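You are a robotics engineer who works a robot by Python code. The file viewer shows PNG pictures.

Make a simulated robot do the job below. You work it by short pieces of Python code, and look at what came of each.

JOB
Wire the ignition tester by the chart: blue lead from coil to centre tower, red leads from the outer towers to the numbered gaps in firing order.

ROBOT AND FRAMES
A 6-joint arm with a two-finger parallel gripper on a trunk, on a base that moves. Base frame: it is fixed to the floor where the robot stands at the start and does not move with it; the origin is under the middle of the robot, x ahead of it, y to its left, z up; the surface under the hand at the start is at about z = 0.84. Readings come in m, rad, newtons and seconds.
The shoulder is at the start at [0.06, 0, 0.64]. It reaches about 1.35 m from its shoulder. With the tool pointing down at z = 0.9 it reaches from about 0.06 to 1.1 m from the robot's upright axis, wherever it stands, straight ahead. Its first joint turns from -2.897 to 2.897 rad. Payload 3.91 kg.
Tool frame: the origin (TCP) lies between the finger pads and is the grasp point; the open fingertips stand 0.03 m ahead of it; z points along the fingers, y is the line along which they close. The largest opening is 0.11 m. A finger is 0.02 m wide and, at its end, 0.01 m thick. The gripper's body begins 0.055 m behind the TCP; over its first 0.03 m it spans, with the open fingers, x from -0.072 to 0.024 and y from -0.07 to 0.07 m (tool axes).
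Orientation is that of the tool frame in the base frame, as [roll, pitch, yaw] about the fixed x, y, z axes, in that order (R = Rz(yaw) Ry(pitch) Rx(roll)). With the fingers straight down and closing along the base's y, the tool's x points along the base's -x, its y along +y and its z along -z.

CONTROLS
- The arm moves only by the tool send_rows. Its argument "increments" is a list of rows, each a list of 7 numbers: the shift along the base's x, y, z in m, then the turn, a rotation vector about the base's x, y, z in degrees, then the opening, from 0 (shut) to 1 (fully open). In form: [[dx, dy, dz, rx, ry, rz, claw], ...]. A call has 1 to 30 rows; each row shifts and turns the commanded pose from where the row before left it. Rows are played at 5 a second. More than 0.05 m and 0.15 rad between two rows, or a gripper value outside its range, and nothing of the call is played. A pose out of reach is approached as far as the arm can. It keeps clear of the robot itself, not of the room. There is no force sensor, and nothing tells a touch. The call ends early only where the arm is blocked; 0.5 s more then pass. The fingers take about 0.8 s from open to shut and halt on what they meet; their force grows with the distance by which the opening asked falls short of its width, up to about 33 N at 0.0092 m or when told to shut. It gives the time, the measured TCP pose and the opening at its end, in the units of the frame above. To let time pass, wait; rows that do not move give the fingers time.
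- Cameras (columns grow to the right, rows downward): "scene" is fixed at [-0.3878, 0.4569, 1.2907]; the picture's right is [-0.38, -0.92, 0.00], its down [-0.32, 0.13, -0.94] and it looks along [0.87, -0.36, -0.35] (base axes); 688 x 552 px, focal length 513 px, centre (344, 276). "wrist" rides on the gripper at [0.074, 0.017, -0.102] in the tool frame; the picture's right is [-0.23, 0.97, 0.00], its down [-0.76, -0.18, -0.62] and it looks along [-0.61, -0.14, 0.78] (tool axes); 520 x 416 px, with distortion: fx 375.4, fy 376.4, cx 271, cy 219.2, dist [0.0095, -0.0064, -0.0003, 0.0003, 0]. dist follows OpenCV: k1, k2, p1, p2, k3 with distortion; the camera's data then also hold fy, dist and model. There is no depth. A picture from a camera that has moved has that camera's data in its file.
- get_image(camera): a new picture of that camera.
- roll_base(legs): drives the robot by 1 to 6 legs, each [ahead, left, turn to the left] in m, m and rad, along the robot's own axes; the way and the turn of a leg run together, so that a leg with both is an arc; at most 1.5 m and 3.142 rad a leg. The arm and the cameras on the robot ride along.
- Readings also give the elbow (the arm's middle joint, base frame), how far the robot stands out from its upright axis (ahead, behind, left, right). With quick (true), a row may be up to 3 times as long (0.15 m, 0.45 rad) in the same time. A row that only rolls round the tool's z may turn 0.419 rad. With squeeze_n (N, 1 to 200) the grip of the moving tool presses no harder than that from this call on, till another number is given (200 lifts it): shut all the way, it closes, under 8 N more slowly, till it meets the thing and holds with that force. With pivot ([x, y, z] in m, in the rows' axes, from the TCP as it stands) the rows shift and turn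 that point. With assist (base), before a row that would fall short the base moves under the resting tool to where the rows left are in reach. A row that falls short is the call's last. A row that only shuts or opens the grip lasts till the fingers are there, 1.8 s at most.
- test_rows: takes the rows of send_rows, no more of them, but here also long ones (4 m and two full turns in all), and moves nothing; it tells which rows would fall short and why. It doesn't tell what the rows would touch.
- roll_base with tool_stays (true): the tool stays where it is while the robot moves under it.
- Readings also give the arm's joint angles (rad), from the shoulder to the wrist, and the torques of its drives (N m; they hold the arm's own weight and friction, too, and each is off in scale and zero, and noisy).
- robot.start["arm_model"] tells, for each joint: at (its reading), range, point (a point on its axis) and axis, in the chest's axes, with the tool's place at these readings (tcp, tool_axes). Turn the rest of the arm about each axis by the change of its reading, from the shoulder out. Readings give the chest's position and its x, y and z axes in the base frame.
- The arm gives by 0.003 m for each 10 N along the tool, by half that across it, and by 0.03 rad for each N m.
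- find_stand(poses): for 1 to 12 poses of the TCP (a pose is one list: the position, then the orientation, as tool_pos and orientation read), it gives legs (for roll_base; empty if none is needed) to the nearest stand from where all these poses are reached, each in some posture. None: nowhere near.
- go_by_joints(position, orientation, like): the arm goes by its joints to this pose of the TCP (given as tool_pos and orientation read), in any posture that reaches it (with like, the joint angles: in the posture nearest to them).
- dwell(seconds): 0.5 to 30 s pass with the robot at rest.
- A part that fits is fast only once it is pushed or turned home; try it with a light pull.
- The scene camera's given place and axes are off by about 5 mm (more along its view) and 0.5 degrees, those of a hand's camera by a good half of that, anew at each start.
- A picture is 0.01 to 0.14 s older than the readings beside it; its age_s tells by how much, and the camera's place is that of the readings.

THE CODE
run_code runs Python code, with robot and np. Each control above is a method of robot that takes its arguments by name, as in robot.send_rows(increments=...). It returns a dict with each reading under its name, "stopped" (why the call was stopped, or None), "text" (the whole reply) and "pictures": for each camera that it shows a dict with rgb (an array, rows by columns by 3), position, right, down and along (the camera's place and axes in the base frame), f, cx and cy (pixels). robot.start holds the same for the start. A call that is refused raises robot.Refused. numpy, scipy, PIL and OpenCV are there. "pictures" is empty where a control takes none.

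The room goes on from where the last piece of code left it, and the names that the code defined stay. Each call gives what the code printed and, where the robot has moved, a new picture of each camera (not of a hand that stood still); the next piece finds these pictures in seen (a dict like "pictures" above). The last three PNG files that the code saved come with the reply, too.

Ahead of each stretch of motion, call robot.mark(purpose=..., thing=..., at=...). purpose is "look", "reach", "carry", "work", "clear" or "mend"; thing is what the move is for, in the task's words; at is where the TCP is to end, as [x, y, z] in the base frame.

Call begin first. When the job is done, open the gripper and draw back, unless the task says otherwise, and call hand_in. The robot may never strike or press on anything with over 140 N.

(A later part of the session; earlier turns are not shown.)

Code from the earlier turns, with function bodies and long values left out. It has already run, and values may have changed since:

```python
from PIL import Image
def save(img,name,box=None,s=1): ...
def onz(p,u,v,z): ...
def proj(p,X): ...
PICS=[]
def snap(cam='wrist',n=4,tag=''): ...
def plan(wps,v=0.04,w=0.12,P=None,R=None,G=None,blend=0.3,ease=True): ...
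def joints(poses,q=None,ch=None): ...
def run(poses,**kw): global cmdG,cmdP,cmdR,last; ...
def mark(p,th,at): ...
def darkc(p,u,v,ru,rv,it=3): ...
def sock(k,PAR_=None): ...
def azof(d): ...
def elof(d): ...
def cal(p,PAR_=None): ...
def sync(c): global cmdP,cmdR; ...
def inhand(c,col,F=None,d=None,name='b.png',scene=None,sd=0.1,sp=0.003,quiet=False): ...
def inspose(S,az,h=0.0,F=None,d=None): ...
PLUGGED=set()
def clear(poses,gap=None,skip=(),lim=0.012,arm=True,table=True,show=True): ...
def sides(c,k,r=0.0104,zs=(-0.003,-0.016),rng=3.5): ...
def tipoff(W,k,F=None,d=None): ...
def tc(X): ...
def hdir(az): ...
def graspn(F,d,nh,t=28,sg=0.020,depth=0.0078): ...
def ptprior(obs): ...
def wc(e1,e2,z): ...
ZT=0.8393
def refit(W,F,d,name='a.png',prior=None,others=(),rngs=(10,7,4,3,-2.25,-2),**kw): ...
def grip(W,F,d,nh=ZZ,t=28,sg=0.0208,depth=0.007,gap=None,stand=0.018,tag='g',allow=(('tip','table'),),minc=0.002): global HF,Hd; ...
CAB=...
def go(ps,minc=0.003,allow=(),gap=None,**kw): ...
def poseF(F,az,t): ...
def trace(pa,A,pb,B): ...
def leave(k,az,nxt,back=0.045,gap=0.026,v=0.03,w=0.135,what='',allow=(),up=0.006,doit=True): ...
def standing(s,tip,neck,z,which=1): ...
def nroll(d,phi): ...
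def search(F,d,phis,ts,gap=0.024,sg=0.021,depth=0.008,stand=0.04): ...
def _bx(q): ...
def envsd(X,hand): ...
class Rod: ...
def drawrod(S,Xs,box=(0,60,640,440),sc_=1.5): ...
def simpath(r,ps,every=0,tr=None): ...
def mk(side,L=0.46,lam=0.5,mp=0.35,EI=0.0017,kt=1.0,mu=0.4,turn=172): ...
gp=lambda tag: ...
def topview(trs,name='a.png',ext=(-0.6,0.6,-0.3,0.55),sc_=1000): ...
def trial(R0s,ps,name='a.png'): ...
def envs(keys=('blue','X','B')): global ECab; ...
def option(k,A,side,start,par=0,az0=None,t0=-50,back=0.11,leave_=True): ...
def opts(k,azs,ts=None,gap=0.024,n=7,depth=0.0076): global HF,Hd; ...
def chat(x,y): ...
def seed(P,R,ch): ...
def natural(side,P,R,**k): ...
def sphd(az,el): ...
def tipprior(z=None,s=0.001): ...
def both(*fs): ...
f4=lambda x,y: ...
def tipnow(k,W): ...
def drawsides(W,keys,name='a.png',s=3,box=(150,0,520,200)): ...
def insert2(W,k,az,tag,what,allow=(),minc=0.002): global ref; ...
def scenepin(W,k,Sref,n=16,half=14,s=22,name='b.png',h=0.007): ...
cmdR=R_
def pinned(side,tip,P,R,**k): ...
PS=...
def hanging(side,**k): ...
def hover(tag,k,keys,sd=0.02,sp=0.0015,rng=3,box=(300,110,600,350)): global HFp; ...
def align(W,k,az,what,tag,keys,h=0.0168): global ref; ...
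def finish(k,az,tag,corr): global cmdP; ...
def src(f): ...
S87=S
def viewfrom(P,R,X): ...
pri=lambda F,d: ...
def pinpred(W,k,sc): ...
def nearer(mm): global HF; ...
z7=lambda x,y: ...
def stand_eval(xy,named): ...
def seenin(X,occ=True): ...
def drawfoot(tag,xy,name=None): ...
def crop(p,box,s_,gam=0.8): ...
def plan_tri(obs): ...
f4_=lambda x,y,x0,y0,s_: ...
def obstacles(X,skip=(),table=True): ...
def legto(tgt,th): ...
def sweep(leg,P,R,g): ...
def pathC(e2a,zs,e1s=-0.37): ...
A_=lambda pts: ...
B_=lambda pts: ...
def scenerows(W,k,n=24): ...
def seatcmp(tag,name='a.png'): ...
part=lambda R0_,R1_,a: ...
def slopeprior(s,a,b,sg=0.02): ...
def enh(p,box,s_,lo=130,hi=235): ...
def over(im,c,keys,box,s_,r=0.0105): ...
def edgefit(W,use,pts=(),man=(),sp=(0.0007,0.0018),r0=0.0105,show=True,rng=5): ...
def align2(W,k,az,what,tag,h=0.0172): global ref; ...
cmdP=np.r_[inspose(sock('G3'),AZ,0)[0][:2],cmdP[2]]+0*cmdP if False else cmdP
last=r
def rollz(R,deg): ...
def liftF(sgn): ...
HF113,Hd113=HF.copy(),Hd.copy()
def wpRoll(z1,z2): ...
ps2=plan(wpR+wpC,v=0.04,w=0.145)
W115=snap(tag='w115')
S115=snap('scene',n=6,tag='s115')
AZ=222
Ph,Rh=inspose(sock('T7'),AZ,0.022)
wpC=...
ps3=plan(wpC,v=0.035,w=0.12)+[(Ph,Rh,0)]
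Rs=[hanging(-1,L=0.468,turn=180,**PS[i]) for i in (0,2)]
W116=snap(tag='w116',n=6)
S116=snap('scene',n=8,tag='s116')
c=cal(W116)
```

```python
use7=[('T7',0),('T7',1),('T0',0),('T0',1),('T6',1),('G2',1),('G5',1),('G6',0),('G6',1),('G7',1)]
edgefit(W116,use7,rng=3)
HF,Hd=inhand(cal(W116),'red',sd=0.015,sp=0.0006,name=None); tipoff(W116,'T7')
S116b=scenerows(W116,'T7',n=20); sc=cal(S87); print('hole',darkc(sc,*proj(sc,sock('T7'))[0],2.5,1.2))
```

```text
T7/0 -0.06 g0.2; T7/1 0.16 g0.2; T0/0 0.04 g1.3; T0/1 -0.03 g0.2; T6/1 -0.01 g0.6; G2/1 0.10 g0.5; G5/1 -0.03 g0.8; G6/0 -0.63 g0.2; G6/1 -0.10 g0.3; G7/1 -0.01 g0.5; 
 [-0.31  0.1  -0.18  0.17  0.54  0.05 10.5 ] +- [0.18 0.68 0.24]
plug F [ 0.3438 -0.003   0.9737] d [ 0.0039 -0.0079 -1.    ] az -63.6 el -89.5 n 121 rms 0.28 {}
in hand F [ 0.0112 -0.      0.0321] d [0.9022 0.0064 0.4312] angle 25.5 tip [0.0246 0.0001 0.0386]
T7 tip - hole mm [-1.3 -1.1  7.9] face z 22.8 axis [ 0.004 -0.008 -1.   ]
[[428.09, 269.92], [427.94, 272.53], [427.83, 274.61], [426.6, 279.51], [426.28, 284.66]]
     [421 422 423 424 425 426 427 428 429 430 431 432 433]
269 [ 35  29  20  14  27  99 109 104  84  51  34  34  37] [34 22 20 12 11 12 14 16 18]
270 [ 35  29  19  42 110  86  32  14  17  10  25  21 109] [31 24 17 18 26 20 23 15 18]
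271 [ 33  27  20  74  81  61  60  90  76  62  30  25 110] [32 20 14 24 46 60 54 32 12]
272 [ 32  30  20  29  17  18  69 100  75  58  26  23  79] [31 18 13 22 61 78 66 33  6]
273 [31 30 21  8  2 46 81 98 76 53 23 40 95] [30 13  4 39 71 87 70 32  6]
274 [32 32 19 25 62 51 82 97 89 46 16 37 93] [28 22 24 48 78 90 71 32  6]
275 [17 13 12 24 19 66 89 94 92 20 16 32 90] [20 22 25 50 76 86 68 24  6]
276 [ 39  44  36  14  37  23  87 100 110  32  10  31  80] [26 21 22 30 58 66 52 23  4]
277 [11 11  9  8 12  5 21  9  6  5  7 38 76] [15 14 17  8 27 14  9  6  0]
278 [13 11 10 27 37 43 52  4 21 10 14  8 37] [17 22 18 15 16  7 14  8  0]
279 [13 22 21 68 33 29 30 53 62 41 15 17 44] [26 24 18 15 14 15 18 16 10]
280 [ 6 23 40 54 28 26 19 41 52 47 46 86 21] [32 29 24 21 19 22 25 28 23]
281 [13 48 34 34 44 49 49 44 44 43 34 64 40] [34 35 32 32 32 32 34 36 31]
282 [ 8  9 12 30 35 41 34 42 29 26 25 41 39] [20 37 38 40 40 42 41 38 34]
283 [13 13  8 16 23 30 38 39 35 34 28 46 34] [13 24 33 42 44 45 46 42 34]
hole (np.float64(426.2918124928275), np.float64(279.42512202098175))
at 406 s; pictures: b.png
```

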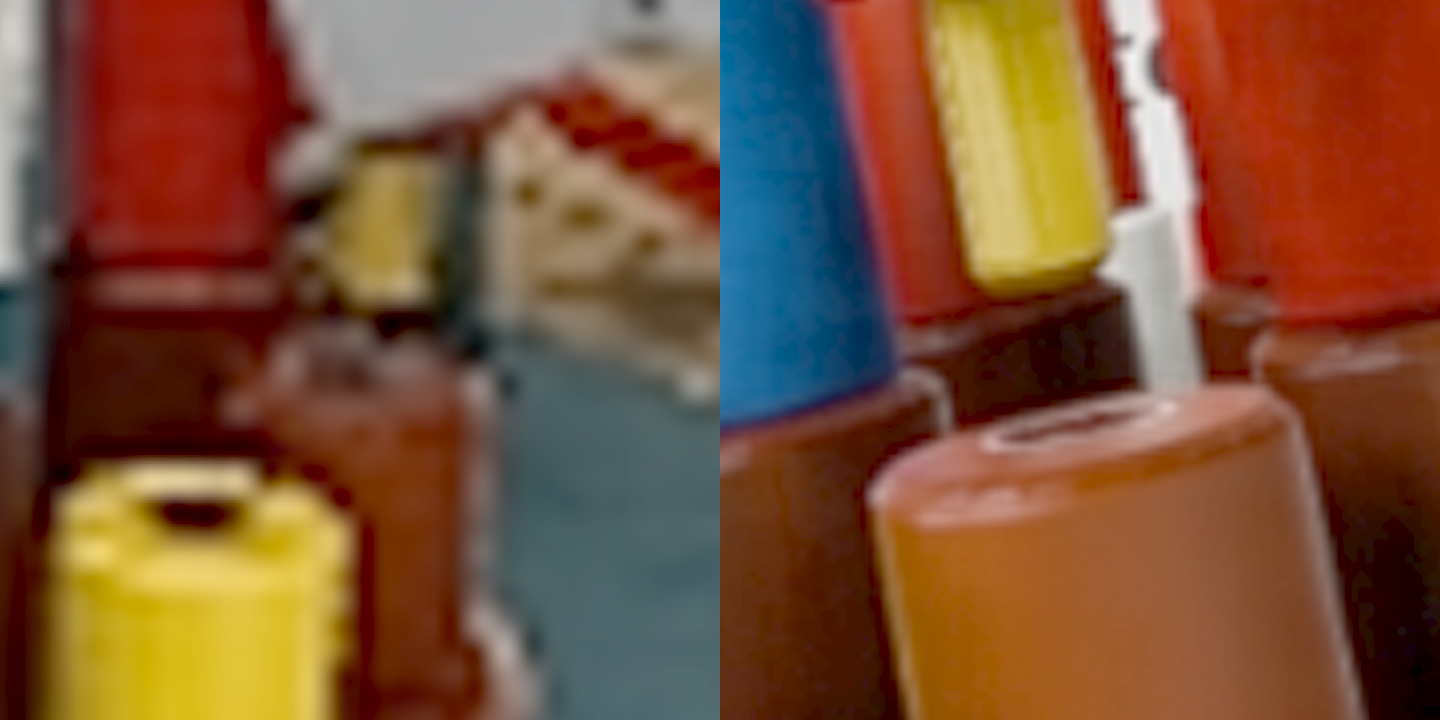

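```python
nearer(0.4)
W117=align2(W116,'T7',AZ,'red lead into the last tower in firing order','w117')
edgefit(W117,use7,rng=3); tipoff(W117,'T7')
S117=scenerows(W117,'T7',n=16)
```

```text
sync [-1.6 -0.9  0.6] [ 0.02 -0.26 -0.15]
close: tip-plugT6 9.3@3, tip-~E 11.5@3
t 407.4 stopped None pos [ 0.3284 -0.0193  0.991 ] err mm [ 1.  -1.5 -1. ] rot err deg [-0.28  0.28 -0.26] gap 0.0156 q [-23. -30. 135.  55.  21. -63.]
T7/0 -0.07 g0.2; T7/1 0.20 g0.1; T0/0 0.05 g1.4; T0/1 -0.00 g0.2; T6/1 -0.05 g0.5; G2/1 0.10 g0.5; G5/1 0.00 g0.6; G6/0 -0.54 g0.2; G6/1 -0.17 g0.3; G7/1 0.04 g0.6; 
 [-0.46  0.12 -0.15  0.38  2.    0.32 10.5 ] +- [0.19 0.68 0.24]
T7 tip - hole mm [ 0.4 -1.8  1.6] face z 16.5 axis [-0.005 -0.005 -1.   ]
[[427.7, 272.81], [427.56, 275.41], [427.45, 277.48], [426.6, 279.51], [426.28, 284.66]]
     [421 422 423 424 425 426 427 428 429 430 431 432 433]
272 [22 22 16 12 77 99 81 52 28 24 24 17 75] [27 20 14 14 18 20 19 14 14]
273 [23 24 19  7  4 35 58 35 31 19 27 38 95] [27 12  8 30 40 41 30 14  8]
274 [27 25 17 36 56 45 66 78 62 24 19 34 90] [26 22 27 44 60 59 38 10  0]
275 [15 11 20 25 31 46 86 71 52 18 20 32 89] [24 23 32 53 70 68 42 10 -2]
276 [37 40 29 10 45 48 86 72 65 19 16 29 78] [24 16 35 58 76 70 43 11 -3]
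277 [10 10  8  8 21 55 93 64 75 16 14 42 77] [14 12 28 58 76 69 42 12 -2]
278 [ 12  11  11  15  21  61 101  61  59   3  20   8  38] [17 21 28 56 68 60 38  5  0]
279 [10 21 19 46 14 70 65 44 46 20 13 25 42] [22 23 20 43 50 44 32 19 10]
280 [ 6 22 24 37 13  8  5 17 31 27 26 89 25] [24 25 18 12  8 23 28 26 22]
281 [13 24 21 21 20 24 28 22 21 20 28 68 40] [28 28 28 31 32 31 30 29 29]
282 [ 9  8 13 35 42 41 36 48 34 31 27 41 39] [21 33 36 38 40 40 40 39 34]
283 [11 13  8 18 24 31 39 39 35 34 28 44 34] [13 26 35 44 44 46 45 42 34]
at 407 s; pictures: scene, wrist, b.png
```

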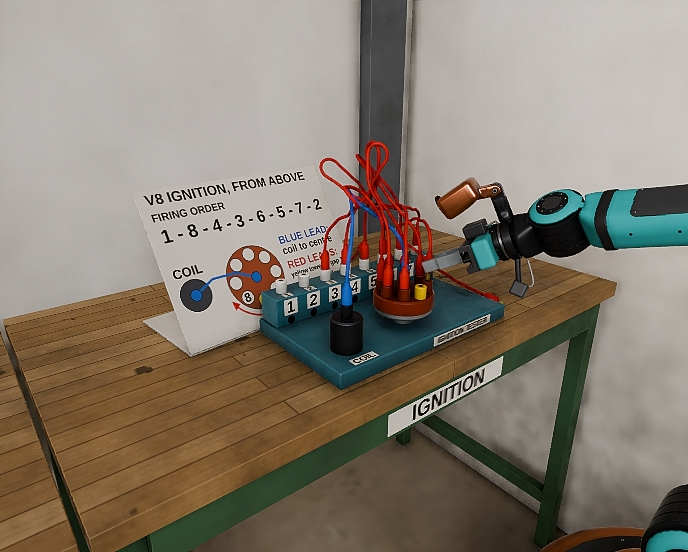

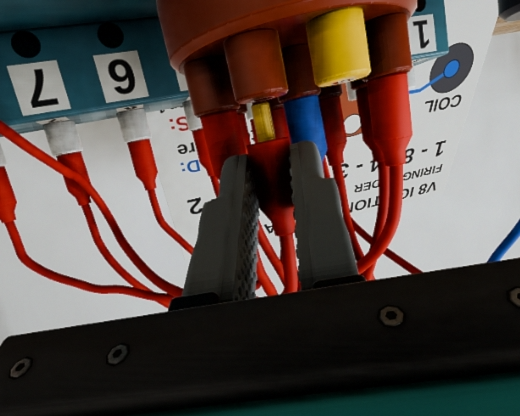

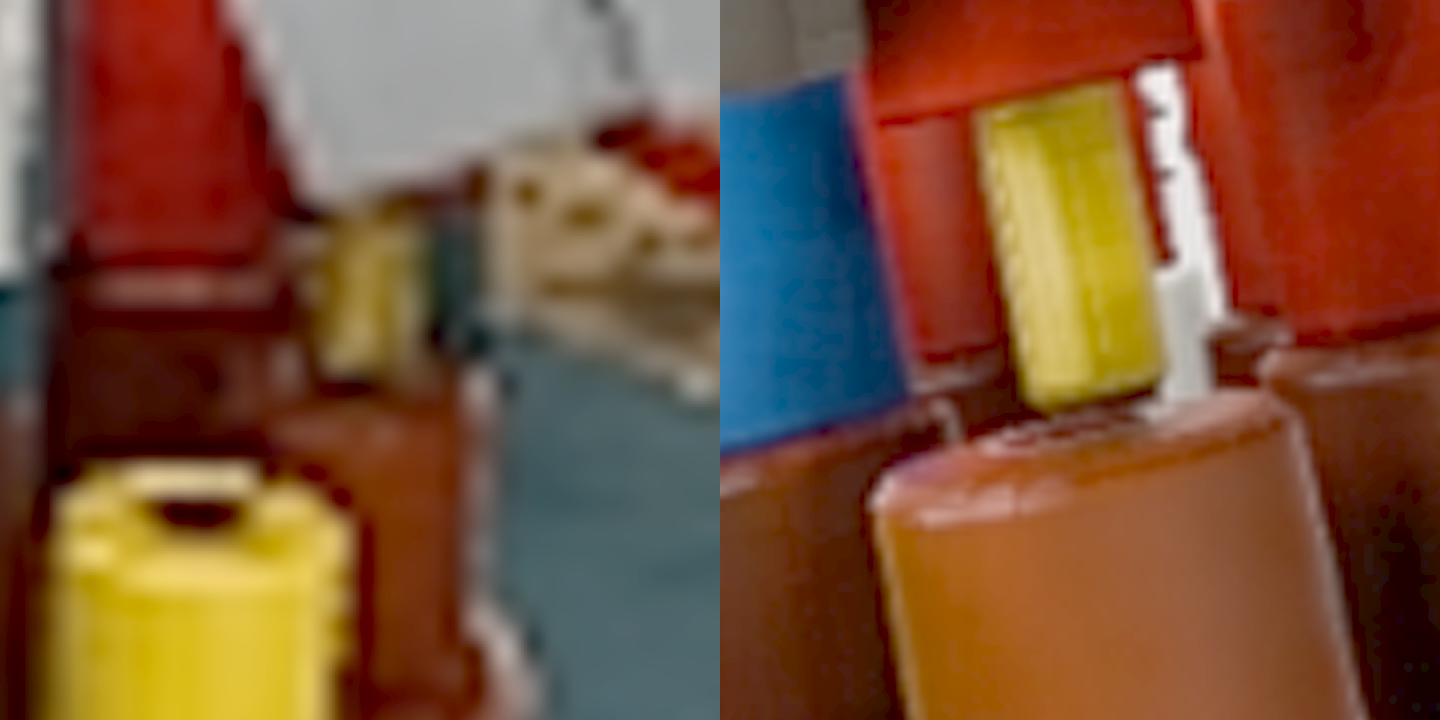

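```python
P1=cmdP+np.array([-0.4,1.8,0.2])/1000; run([(P1,cmdR,0),(P1,cmdR,0)]); ref=last
W118=snap(tag='w118',n=6); edgefit(W118,use7,rng=3); tipoff(W118,'T7')
S118=scenerows(W118,'T7',n=12)
```

```text
t 408.2 stopped None pos [ 0.3274 -0.0172  0.9917] err mm [ 0.4 -1.2 -0.5] rot err deg [ 0.19  0.17 -0.15] gap 0.0156 q [-24. -30. 135.  56.  21. -63.]
T7/0 -0.09 g0.2; T7/1 0.23 g0.2; T0/0 0.05 g1.3; T0/1 0.01 g0.2; T6/1 -0.06 g0.3; G2/1 0.06 g0.4; G5/1 0.02 g0.7; G6/0 -0.62 g0.1; G6/1 -0.04 g0.4; G7/1 -0.06 g0.5; 
 [-0.22  0.18 -0.68  0.26  0.73  0.17 10.49] +- [0.19 0.69 0.25]
T7 tip - hole mm [-0.4  0.2  1.9] face z 16.8 axis [-0.003  0.003 -1.   ]
[[427.03, 272.94], [426.87, 275.55], [426.74, 277.62], [426.6, 279.51], [426.28, 284.66]]
     [421 422 423 424 425 426 427 428 429 430 431 432 433]
272 [ 21  21  14  44 118 108  96  78  48  14  14  27  70] [24 16 10 11 14 16 12  8  6]
273 [23 21 22  5 22 36 33 34 21 12 26 47 91] [26  9 24 32 38 34 20  7  3]
274 [23 24 20 27 42 63 97 75 30 26 19 36 87] [27 29 40 56 62 50 22  1 -2]
275 [13 10 12 28 38 69 86 68 27 16 20 34 87] [20 33 48 69 74 55 22 -2 -4]
276 [36 35 24 11 36 80 79 74 33 17 16 33 79] [24 18 46 74 79 56 22 -2 -4]
277 [ 9  8  7  7 39 89 78 85 12 19 20 43 76] [12 12 48 74 80 58 15  0 -4]
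278 [ 10   8   8   8  45  69 101  77  18   8  14   8  38] [14 13 48 69 75 56 22  4 -2]
279 [ 8 14 13 34 30 79 77 70 39 29 17 19 44] [18 26 38 52 57 44 25 12  6]
280 [ 5 16 18 32  5 10 12 21 38 31 31 92 25] [22 24  9 16 17 28 24 21 18]
281 [14 24 20 16 16 21 19 29 30 32 30 68 40] [25 24 24 29 28 30 29 30 28]
282 [ 9  8 15 35 44 43 36 47 32 30 28 40 39] [22 32 36 38 39 38 38 38 32]
283 [11 13  8 18 24 30 38 40 34 34 29 45 35] [12 27 34 42 44 45 45 42 34]
at 408 s; pictures: scene, wrist, b.png
```

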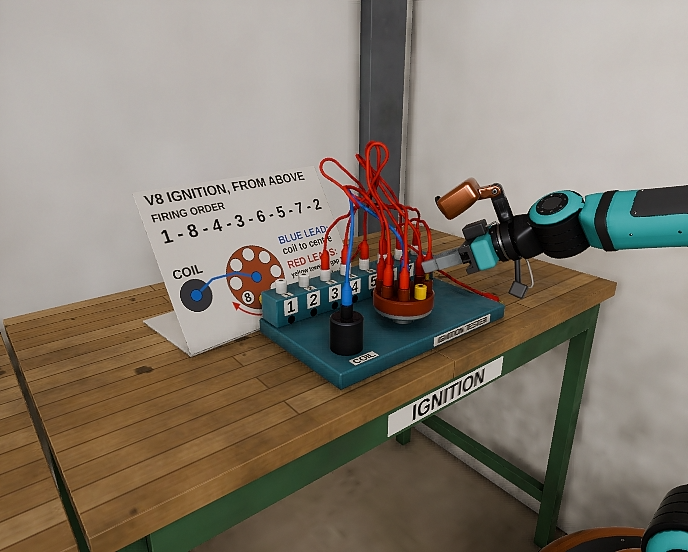

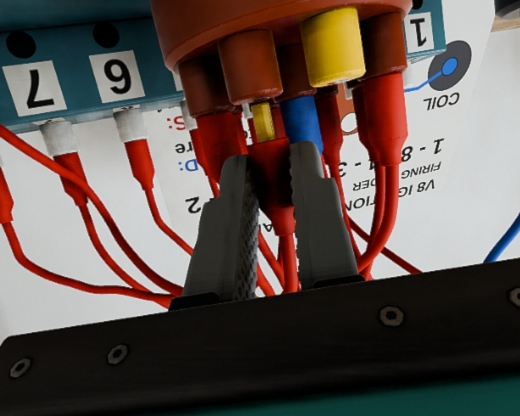

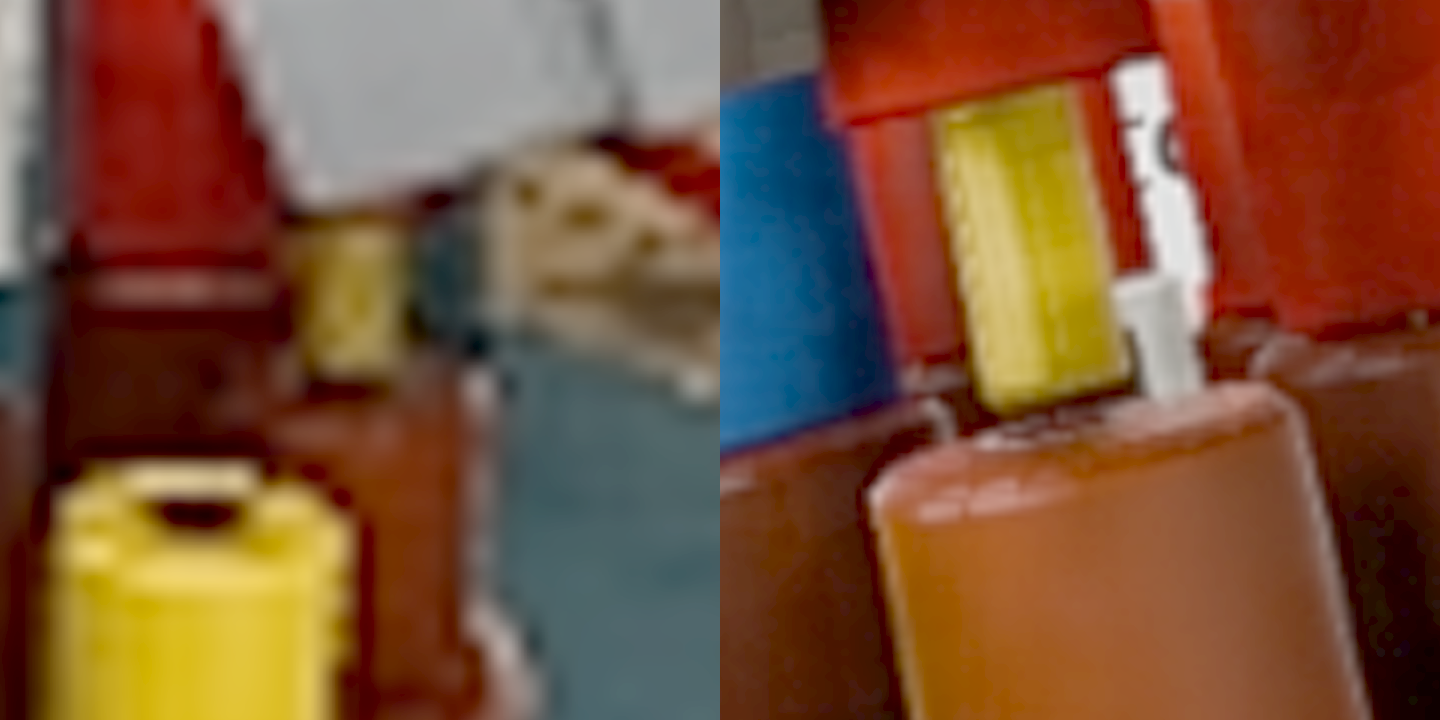

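```python
W119=finish('T7',AZ,'w119',[0.4,-0.05])
if any(p['tag']=='w119p' for p in PICS): seatcmp('w119')
```

```text
t 409.9 stopped None pos [ 0.3264 -0.0173  0.9835] err mm [-1.  -1.3  0.8] rot err deg [ 0.26 -0.16 -0.28] gap 0.0156 q [-24. -30. 136.  59.  20. -66.]
force [ 1.3 -3.   3.7] face mm 8.8
t 411.4 stopped None pos [ 0.3263 -0.0169  0.9743] err mm [-1.1  0.9  8. ] rot err deg [ 0.73 -0.89 -0.36] gap 0.0156 q [-24. -30. 137.  65.  19. -72.]
force [ 5.2 -2.6 24.9]
T7 tip - hole mm [ -0.3   0.6 -14.1] face z 0.8 axis [ 0.016  0.012 -1.   ]
t 412.3 stopped None pos [ 0.3282 -0.0177  0.9754] err mm [ 0.8  0.1 -1.6] rot err deg [-0.33  0.47  0.35] gap 0.0156 q [-23. -29. 136.  60.  20. -67.]
force [-2.6 -3.6 -3.7]
T7 tip - hole mm [ -0.1   0.7 -14.3] face z 0.6 axis [-0.008 -0.006 -1.   ]
tower [ 0.0551 -0.3317]
fingers [-0.2915  0.5552]
[[95 92 91 90 88 87 85 87 93 88 65 56 56 62 79 88 90 90 89 88]
 [33 32 32 32 31 30 28 29 34 31 14  8  6  3  6  7  5  5  5  4]
 [13 12 13 12 12 10  9 10 16 13  1  0  0  0  1  2  0  0  0  0]]
[[94 92 90 89 87 84 84 90 91 72 57 56 54 58 74 83 86 85 84 83]
 [33 32 32 31 31 29 27 32 33 19 10 11  6  1  5  6  5  4  4  4]
 [13 13 13 13 12 10  9 13 15  3  0  1  0  0  1  2  0  0  0  0]]
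at 412 s; pictures: scene, wrist, b.png, a.png
```

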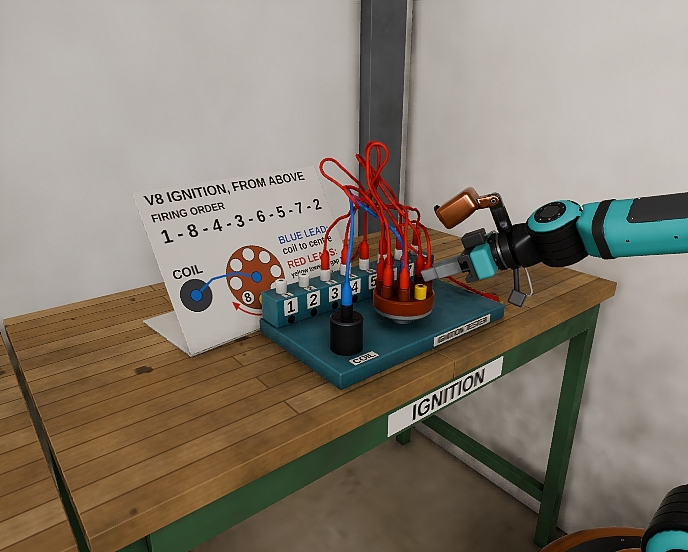

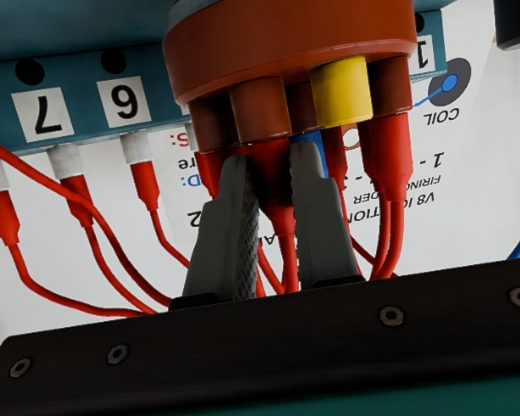

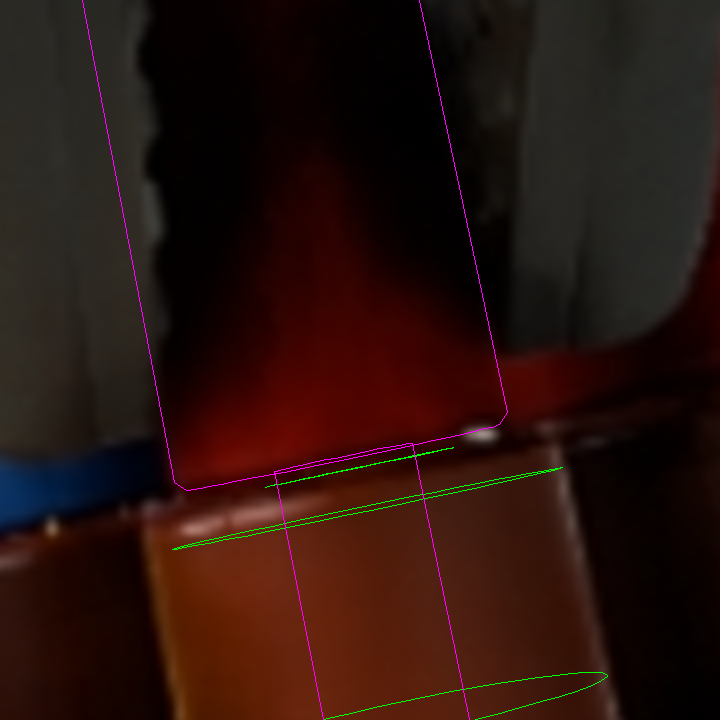

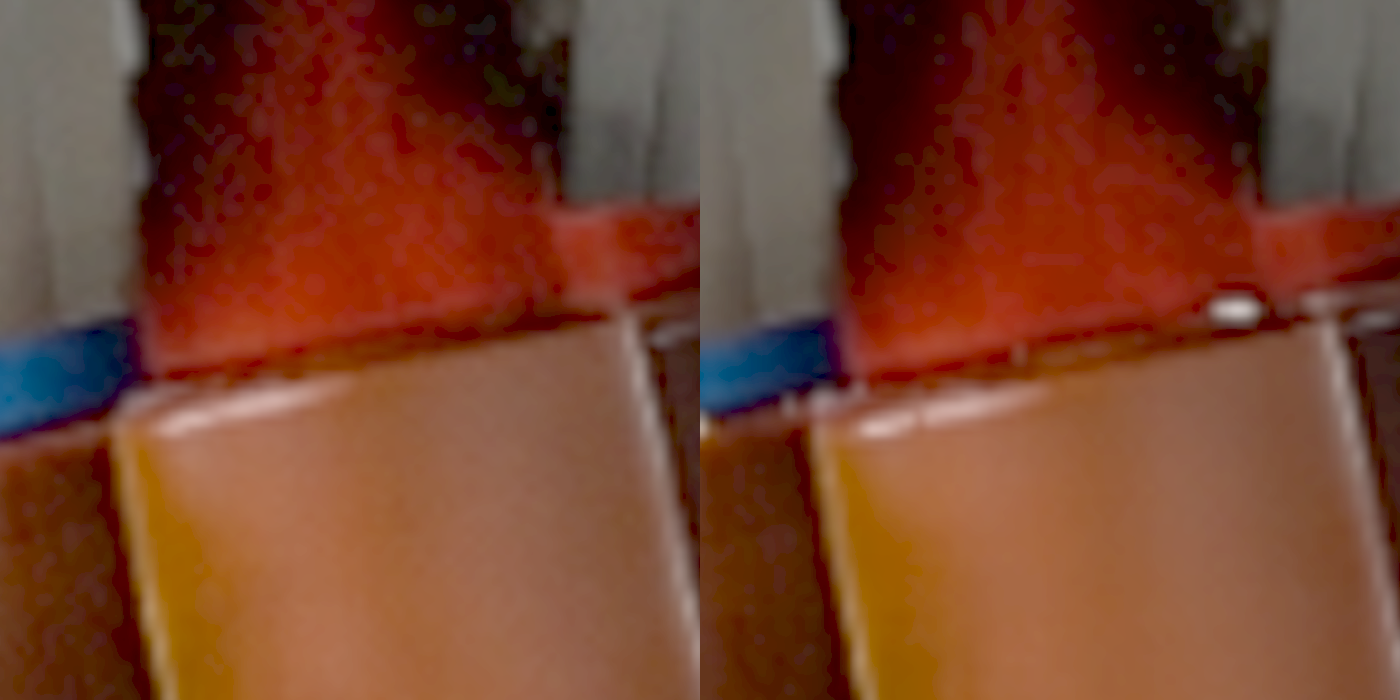

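```python
PLUGGED.add('T7')
S120=snap('scene',n=16,tag='s120'); s=cal(S120)
save(S120['rgb'],'b.png',(440,265,520,325),14)
for which in (1,-1):
    F_,d_=standing(s,(501.5,302.3),(482.5,293.3),ZT+0.003,which); print(which,tc(F_),azof(d_),elof(d_),tc(F_-d_*0.04))
c=cal(W116); s6=cal(S116)
X=trace(c,[(3,115),(30,135),(70,168),(100,205),(130,240),(170,275)],s6,[(300+x/4-0.4,110+y/4-0.4) for x,y in [(400,480),(410,520),(440,548),(480,575),(545,635),(600,670),(680,715),(735,738)]]); print([[tc(x).tolist() for x in l] for l in X])
```

```text
1 [ 0.267 -0.018 -0.108] -169.171108587069 -1.9207198398281382 [ 0.27   0.022 -0.107]
-1 [ 0.253 -0.028 -0.101] -98.16201121618894 -28.551324930843013 [ 0.221 -0.013 -0.082]
[[[0.138, 0.066, -0.016]], [[0.131, 0.078, -0.005]], [[0.123, 0.126, 0.016]], [], [], []]
at 412 s; pictures: b.png
```

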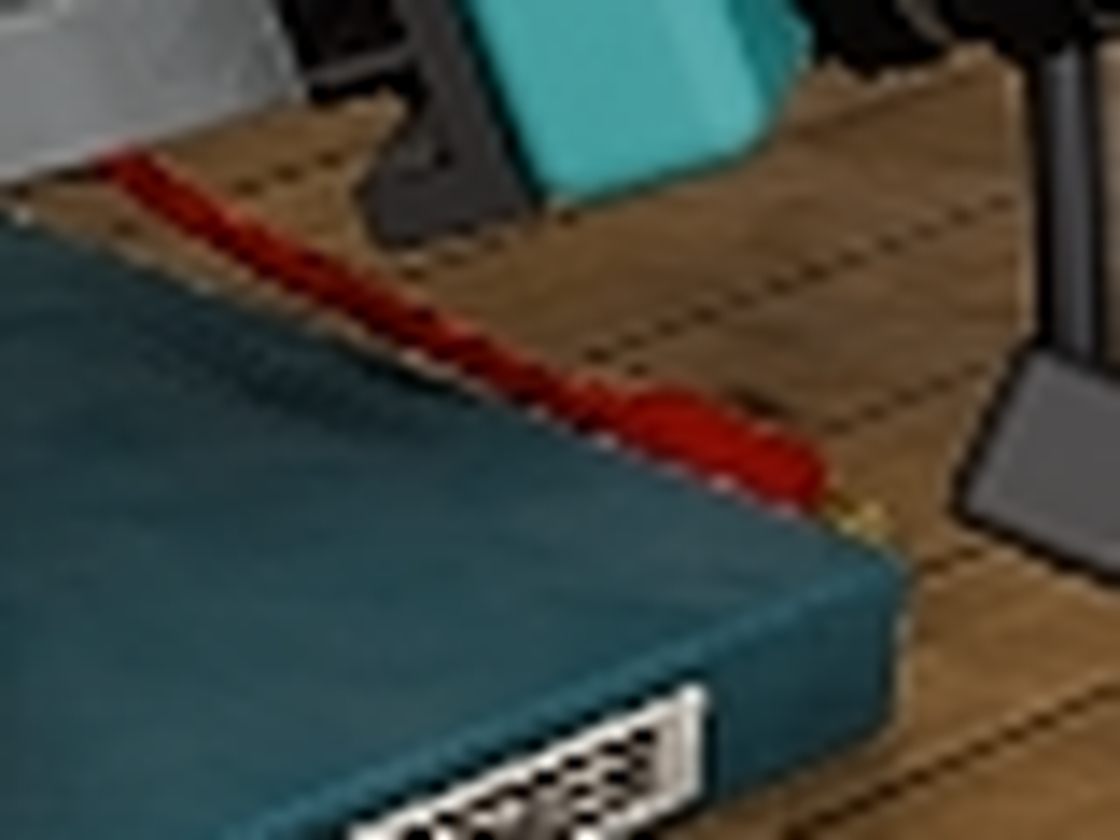

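```python
dK=sphd(247,-25); FK=onz(s,502.8,302,ZT+0.003)-dK*0.0149; print(tc(FK),proj(s,FK-dK*0.04))
CAB['F']=np.array([sock('T7')+[0,0,0.04],sock('T7')+[0,0,0.08],wc(0.06,0.03,1.05),wc(0.11,0.11,1.02),wc(0.123,0.12,0.97),wc(0.138,0.066,0.935),FK-dK*0.04])
search(FK,dK,[-20,0,20],[22,26],gap=0.025)
Pg,Rg,n=graspn(FK,dK,nroll(dK,0),24,0.0212,0.008)
ps=leave('T7',AZ,[(wc(0.17,-0.10,0.995),part(cmdR,Rg,0.45),0.03/0.11),(Pg+n*0.05,Rg,0.032/0.11)],back=0.04,gap=0.0235,up=0.008,v=0.03)
print(len(ps)); clear(ps,lim=0.03); print(np.degrees(joints(ps)[::2]).round(0))
```

```text
[ 0.258 -0.025 -0.102] [[480.5164 291.9083]]
t 22 phi -20 n az -72 el 58 [ -2.  -1. 113.   9.  85. -77.] tip-table 3, orange-~F 15, tip-~F 20
t 22 phi 0 n az -113 el 65 [ -4.  -8. 119.   3.  68. -65.] tip-table 10, orange-~F 13, finger-base 17, tip-base 19
t 22 phi 20 n az -154 el 58 [ -9. -14. 125. -10.  53. -46.] tip-table 3, finger-base 10, orange-~F 13, tip-base 15
t 26 phi -20 n az -72 el 58 [ -3.  -1. 113.   5.  86. -75.] tip-table 4, orange-~F 7, tip-~F 19, finger-~F 20
t 26 phi 0 n az -113 el 65 [ -6.  -7. 118.  -1.  70. -62.] orange-~F 6, tip-table 11, finger-base 16, tip-~F 19, tip-base 19
t 26 phi 20 n az -154 el 58 [-11. -13. 124. -14.  56. -42.] tip-table 4, orange-~F 5, finger-base 8, tip-base 14, tip-~F 19
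14
close: tip-plugT7 -1.1@0, tip-T0 2.4@1, tip-T7 2.5@0, tip-plugT6 5.0@1, finger-plugT7 8.7@0, tip-T6 12.2@1, tip-~F 13.6@0, finger-~F 16.2@0, tip-~E 18.6@1, finger-T7 20.1@0, finger-T0 20.6@1, tip-plugC 22.6@0, tip-cap 24.3@1, tip-plugT1 26.3@1, finger-plugT6 27.6@0, tip-C 28.0@0, tip-T1 29.6@1
[[-23. -29. 136.  62.  20. -69.]
 [-22. -31. 137.  60.  22. -68.]
 [-20. -34. 138.  58.  24. -66.]
 [ -9. -32. 132.  42.  44. -62.]
 [ -2. -28. 126.  30.  59. -64.]
 [ -2. -21. 121.  19.  66. -65.]
 [ -2. -13. 117.   7.  72. -65.]]
at 412 s; pictures: none, as the robot has not moved
```

```python
mark('clear','red lead in the last tower in firing order',ps[4][0]); go(ps[:5],allow=[('tip','plugT7'),('tip','T7')],minc=0.002)
mark('reach','free plug of the red lead for gap 2',Pg); go(ps[5:])
W121=snap(tag='w121'); S121=snap('scene',n=12,tag='s121')
FK,dK=refit(W121,FK,dK,prior=tipprior(s=0.0008),name='a.png',rngs=(16,10,7,4,3,-2.25,-2)); print(tc(FK))
Image.fromarray(crop(W121,(0,0,520,340),2.2,0.9)).save('b.png'); save(S121['rgb'],'c.png',(300,110,600,370),4)
```

```text
close: tip-plugT7 -1.1@0, tip-T0 2.4@1, tip-T7 2.5@0, tip-plugT6 5.0@1, finger-plugT7 8.7@0
t 414.0 stopped None pos [ 0.2976 -0.043   0.9822] err mm [-0.1  1.6 -0.8] rot err deg [0.28 0.18 0.35] gap 0.0234 q [-20. -34. 138.  58.  25. -66.]
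close: 
t 416.8 stopped None pos [ 0.4074 -0.2277  0.9245] err mm [-1.3  1.9 -0.4] rot err deg [-0.17  0.11  0.07] gap 0.0318 q [ -3. -10. 116.   1.  74. -65.]
plug F [ 0.4066 -0.213   0.8476] d [-0.3091 -0.8799 -0.3608] az -109.4 el -21.1 n 129 rms 0.29 {}
[ 0.249 -0.028 -0.103]
at 417 s; pictures: scene, wrist, a.png, b.png, c.png
```

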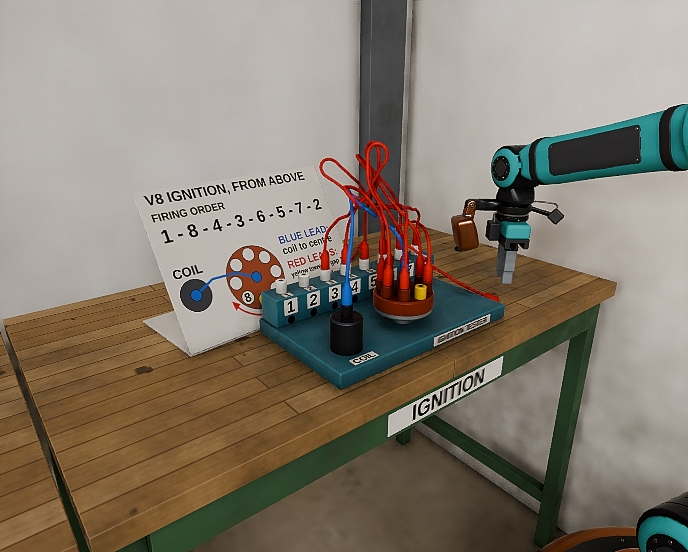

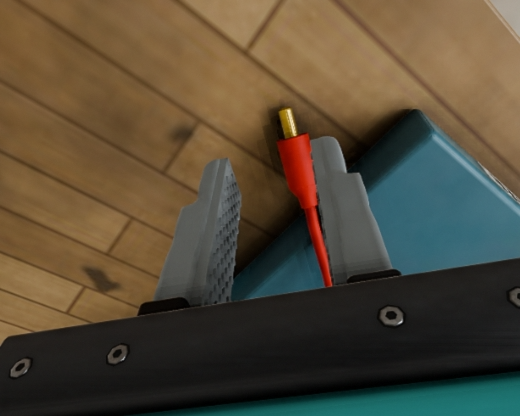

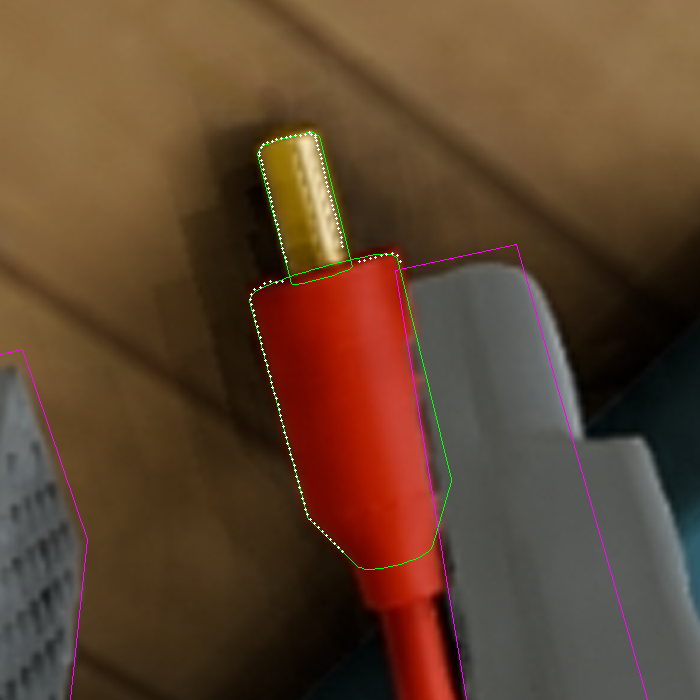

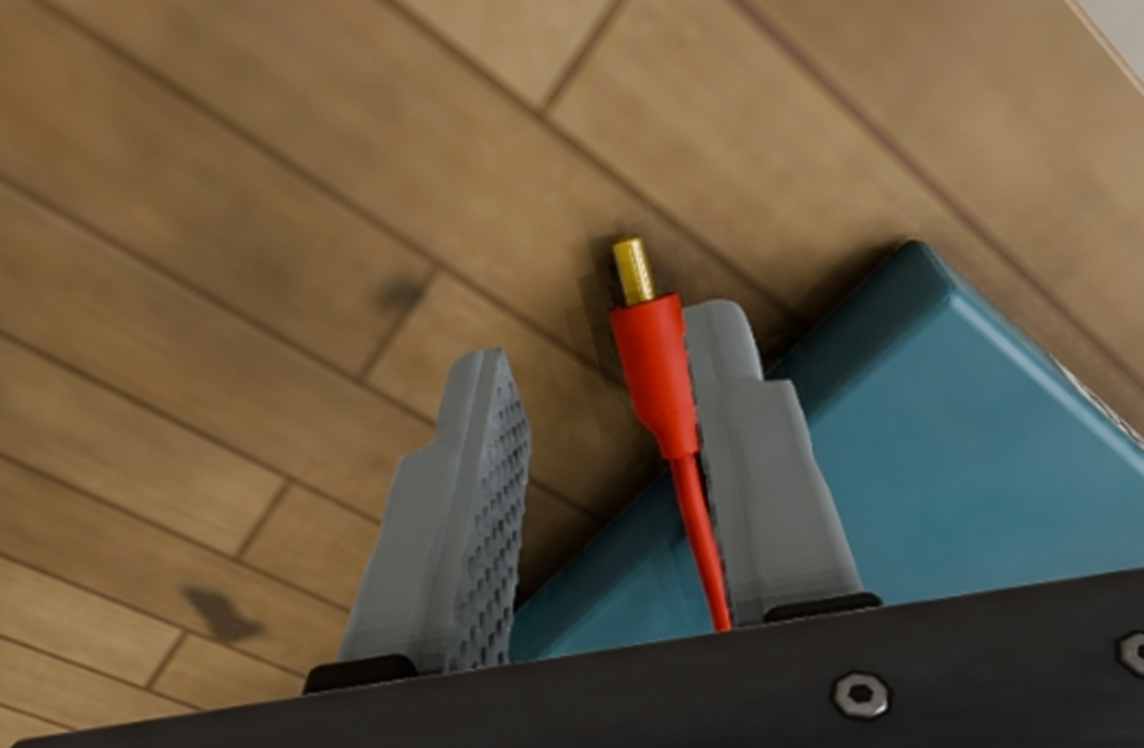

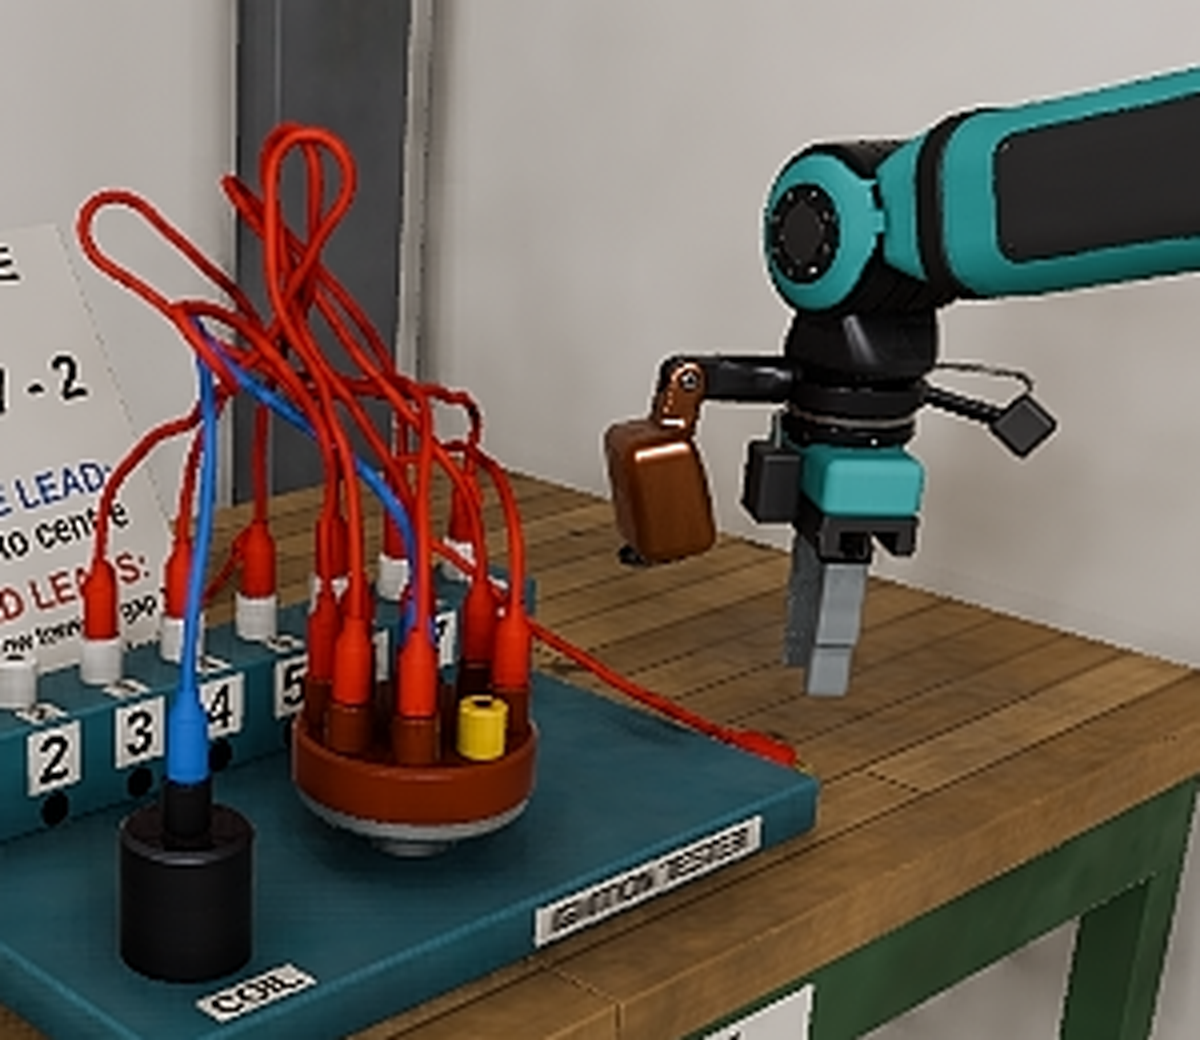

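```python
s=cal(S120)
print(proj(s,[FK+dK*0.0149,FK-dK*0.04]).round(1).tolist())
FK,dK=refit(W121,FK,dK,prior=both(tipprior(s=0.0008),slopeprior(s,(502.8,302.0),(481.0,292.6),0.012),ptprior([(s,-0.0149,502.8,302,0.6),(s,0.04,481.0,292.6,0.8)])),name='a.png',rngs=(3,-2.25,-2)); print(tc(FK),(FK+dK*0.0149)[2]-ZT,proj(s,[FK+dK*0.0149,FK-dK*0.04]).round(1).tolist())
search(FK,dK,[-12,-6,0],[24,27],gap=0.025,depth=0.008)
```

```text
[[501.4, 303.4], [478.5, 295.4]]
plug F [ 0.406  -0.2141  0.8499] d [-0.2853 -0.8585 -0.4261] az -108.4 el -25.2 n 134 rms 0.33 {}
[ 0.25  -0.029 -0.101] 0.0042510253854317614 [[501.8, 302.9], [480.0, 293.4]]
t 24 phi -12 n az -82 el 62 [ -4.  -4. 116.   5.  79. -75.] orange-~F 6, tip-table 7, tip-~F 10, finger-~F 11, tip-base 12
t 24 phi -6 n az -95 el 64 [ -5.  -7. 117.   3.  74. -71.] orange-~F 7, tip-table 10, tip-~F 11, tip-base 12, finger-~F 12
t 24 phi 0 n az -108 el 65 [ -6.  -9. 119.   1.  69. -67.] orange-~F 9, finger-base 10, tip-~F 11, tip-base 11, tip-table 12
t 27 phi -12 n az -82 el 62 [ -6.  -4. 115.   2.  80. -73.] orange-~F 0, tip-table 8, tip-~F 9, finger-~F 10, tip-base 12
t 27 phi -6 n az -95 el 64 [ -7.  -6. 117.   0.  75. -69.] orange-~F 1, tip-~F 10, tip-table 10, finger-~F 11, tip-base 12
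t 27 phi 0 n az -108 el 65 [ -7.  -8. 119.  -2.  70. -65.] orange-~F 3, finger-base 9, tip-~F 10, tip-base 11, tip-table 12
at 417 s; pictures: a.png
```

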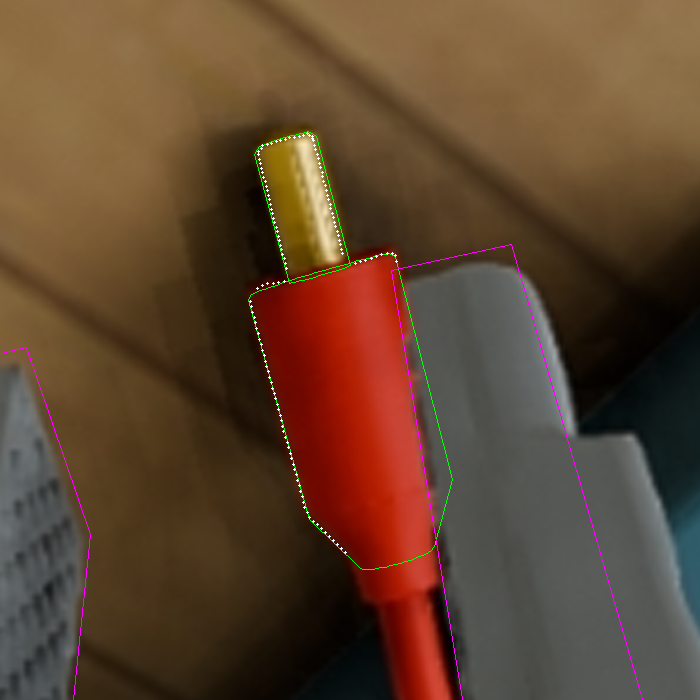

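```python
FK=np.array([0.4062,-0.2137,0.8491]); dK=sphd(251.3,-24)
W122=grip(W121,FK,dK,nh=nroll(dK,0),t=25,sg=0.0214,depth=0.0086,gap=0.027,tag='w122')
print(last['finger_gap'])
```

```text
sync [-0.4  1.3 -0.7] [-0.13  0.1   0.04]
close: orange-~F 2.4@5, finger-base 6.9@5, tip-~F 9.3@6, tip-base 9.5@5, tip-table 10.5@4, finger-~F 10.7@6
t 418.7 stopped None pos [ 0.412  -0.2009  0.881 ] err mm [ 1.5 -0.   1.4] rot err deg [0.09 0.19 0.12] gap 0.0152 q [ -7.  -8. 119.  -1.  70. -65.]
force [ 0.4 -0.5  0.1]
expect [0.013  0.     0.0307]
plug F [ 0.4078 -0.2144  0.8481] d [-0.2912 -0.8716 -0.3944] az -108.5 el -23.2 n 121 rms 0.40 {}
in hand F [ 0.013  -0.0001  0.0331] d [ 0.9123 -0.0028  0.4095] angle 24.2 tip [ 0.0266 -0.0001  0.0392]
0.0152
at 419 s; pictures: scene, wrist, b.png
```

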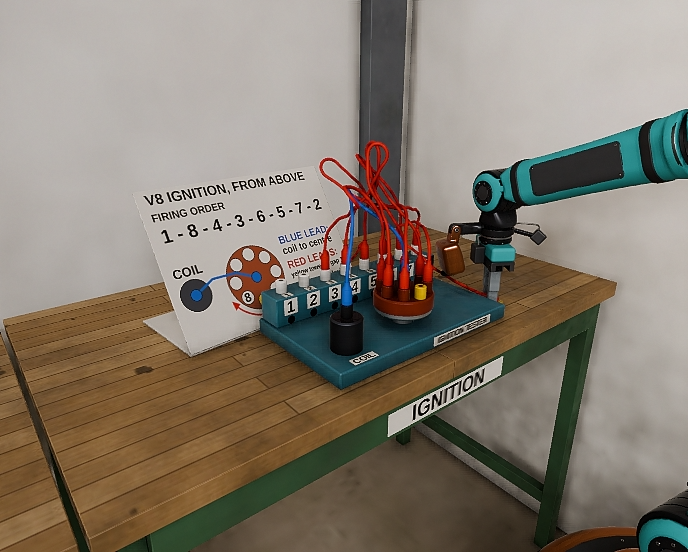

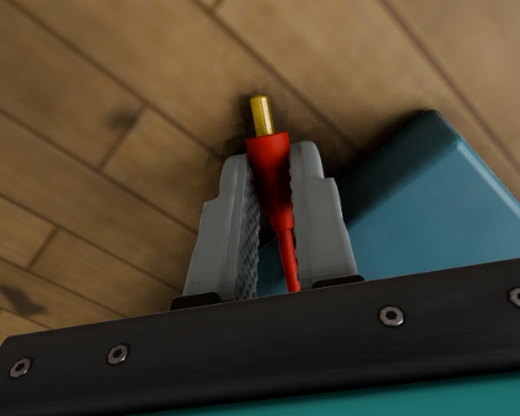

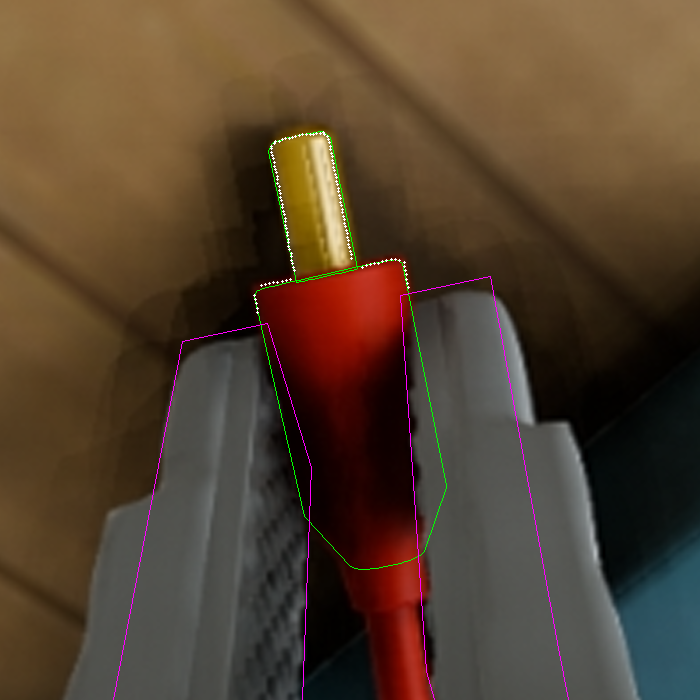

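```python
HF122,Hd122=HF.copy(),Hd.copy(); CABF=CAB.pop('F')
AZ=142; Ph,Rh=inspose(sock('G2'),AZ,0.022)
wp=[(*poseF(wc(0.255,-0.05,0.93),250,-6),0),(*poseF(wc(0.20,-0.10,1.17),232,-30),0),(*poseF(wc(0.02,-0.135,1.20),200,-40),0),(*poseF(wc(-0.17,-0.10,1.15),170,-52),0),(*poseF(wc(-0.215,0.03,1.07),150,-62),0),(Ph+hdir(AZ)*0.035+[0,0,0.025],Rh,0),(Ph+[0,0,0.008],Rh,0)]
ps=plan(wp,v=0.036,w=0.12)+[(Ph,Rh,0)]; print(len(ps)); clear(ps,lim=0.04); print(np.degrees(joints(ps)[::2]).round(0)); print([tc(p[0]+p[1]@HF).tolist() for p in ps[::2]])
```

```text
32
close: tip-base 14.4@0, finger-base 23.6@0, tip-G2 26.3@31, tip-table 27.7@0, tip-plugG3 31.1@31, tip-~J 32.4@30, tip-G1 37.3@31, finger-G1 37.4@31, finger-G2 39.8@31
[[ -6.  -9. 118.   0.  71. -66.]
 [ -3. -13. 114.   6.  77. -69.]
 [ -1. -17. 110.  11.  80. -66.]
 [  0. -20. 106.  17.  83. -62.]
 [  2. -22. 101.  22.  85. -56.]
 [ -4. -25. 100.  21.  81. -43.]
 [-20. -29. 102.   8.  73. -15.]
 [-42. -30. 102. -13.  70.  19.]
 [-59. -26. 103. -32.  74.  47.]
 [-70. -20. 102. -44.  80.  68.]
 [-75. -13.  99. -51.  87.  83.]
 [-73.  -6.  98. -56.  89.  92.]
 [-71.   2.  95. -60.  92.  99.]
 [-67.   6.  95. -62.  92. 104.]
 [-62.   9.  96. -64.  90. 108.]
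 [-58.  10.  98. -66.  87. 109.]]
[[0.25, -0.033, -0.087], [0.253, -0.05, -0.02], [0.239, -0.065, 0.048], [0.223, -0.079, 0.115], [0.208, -0.093, 0.184], [0.167, -0.106, 0.225], [0.098, -0.119, 0.236], [0.031, -0.132, 0.246], [-0.035, -0.124, 0.235], [-0.1, -0.112, 0.217], [-0.163, -0.098, 0.199], [-0.188, -0.047, 0.167], [-0.208, 0.01, 0.132], [-0.194, 0.061, 0.093], [-0.16, 0.109, 0.053], [-0.125, 0.139, 0.027]]
at 419 s; pictures: none, as the robot has not moved
```

```python
mark('carry','red lead to gap 2',Ph); go(ps[:20]); psrest=ps[20:]
W123=snap(tag='w123'); S123=snap('scene',n=4,tag='s123')
Image.fromarray(crop(W123,(0,0,520,340),2.2,0.9)[::-1,::-1]).save('a.png'); save(S123['rgb'],'b.png',(240,60,540,370),3.6)
```

```text
close: 
t 424.3 stopped None pos [0.2084 0.1347 1.1904] err mm [-0.5  1.2 -0.6] rot err deg [0.15 0.1  0.07] gap 0.0151 q [-74. -17. 101. -48.  84.  76.]
at 424 s; pictures: scene, wrist, a.png, b.png
```

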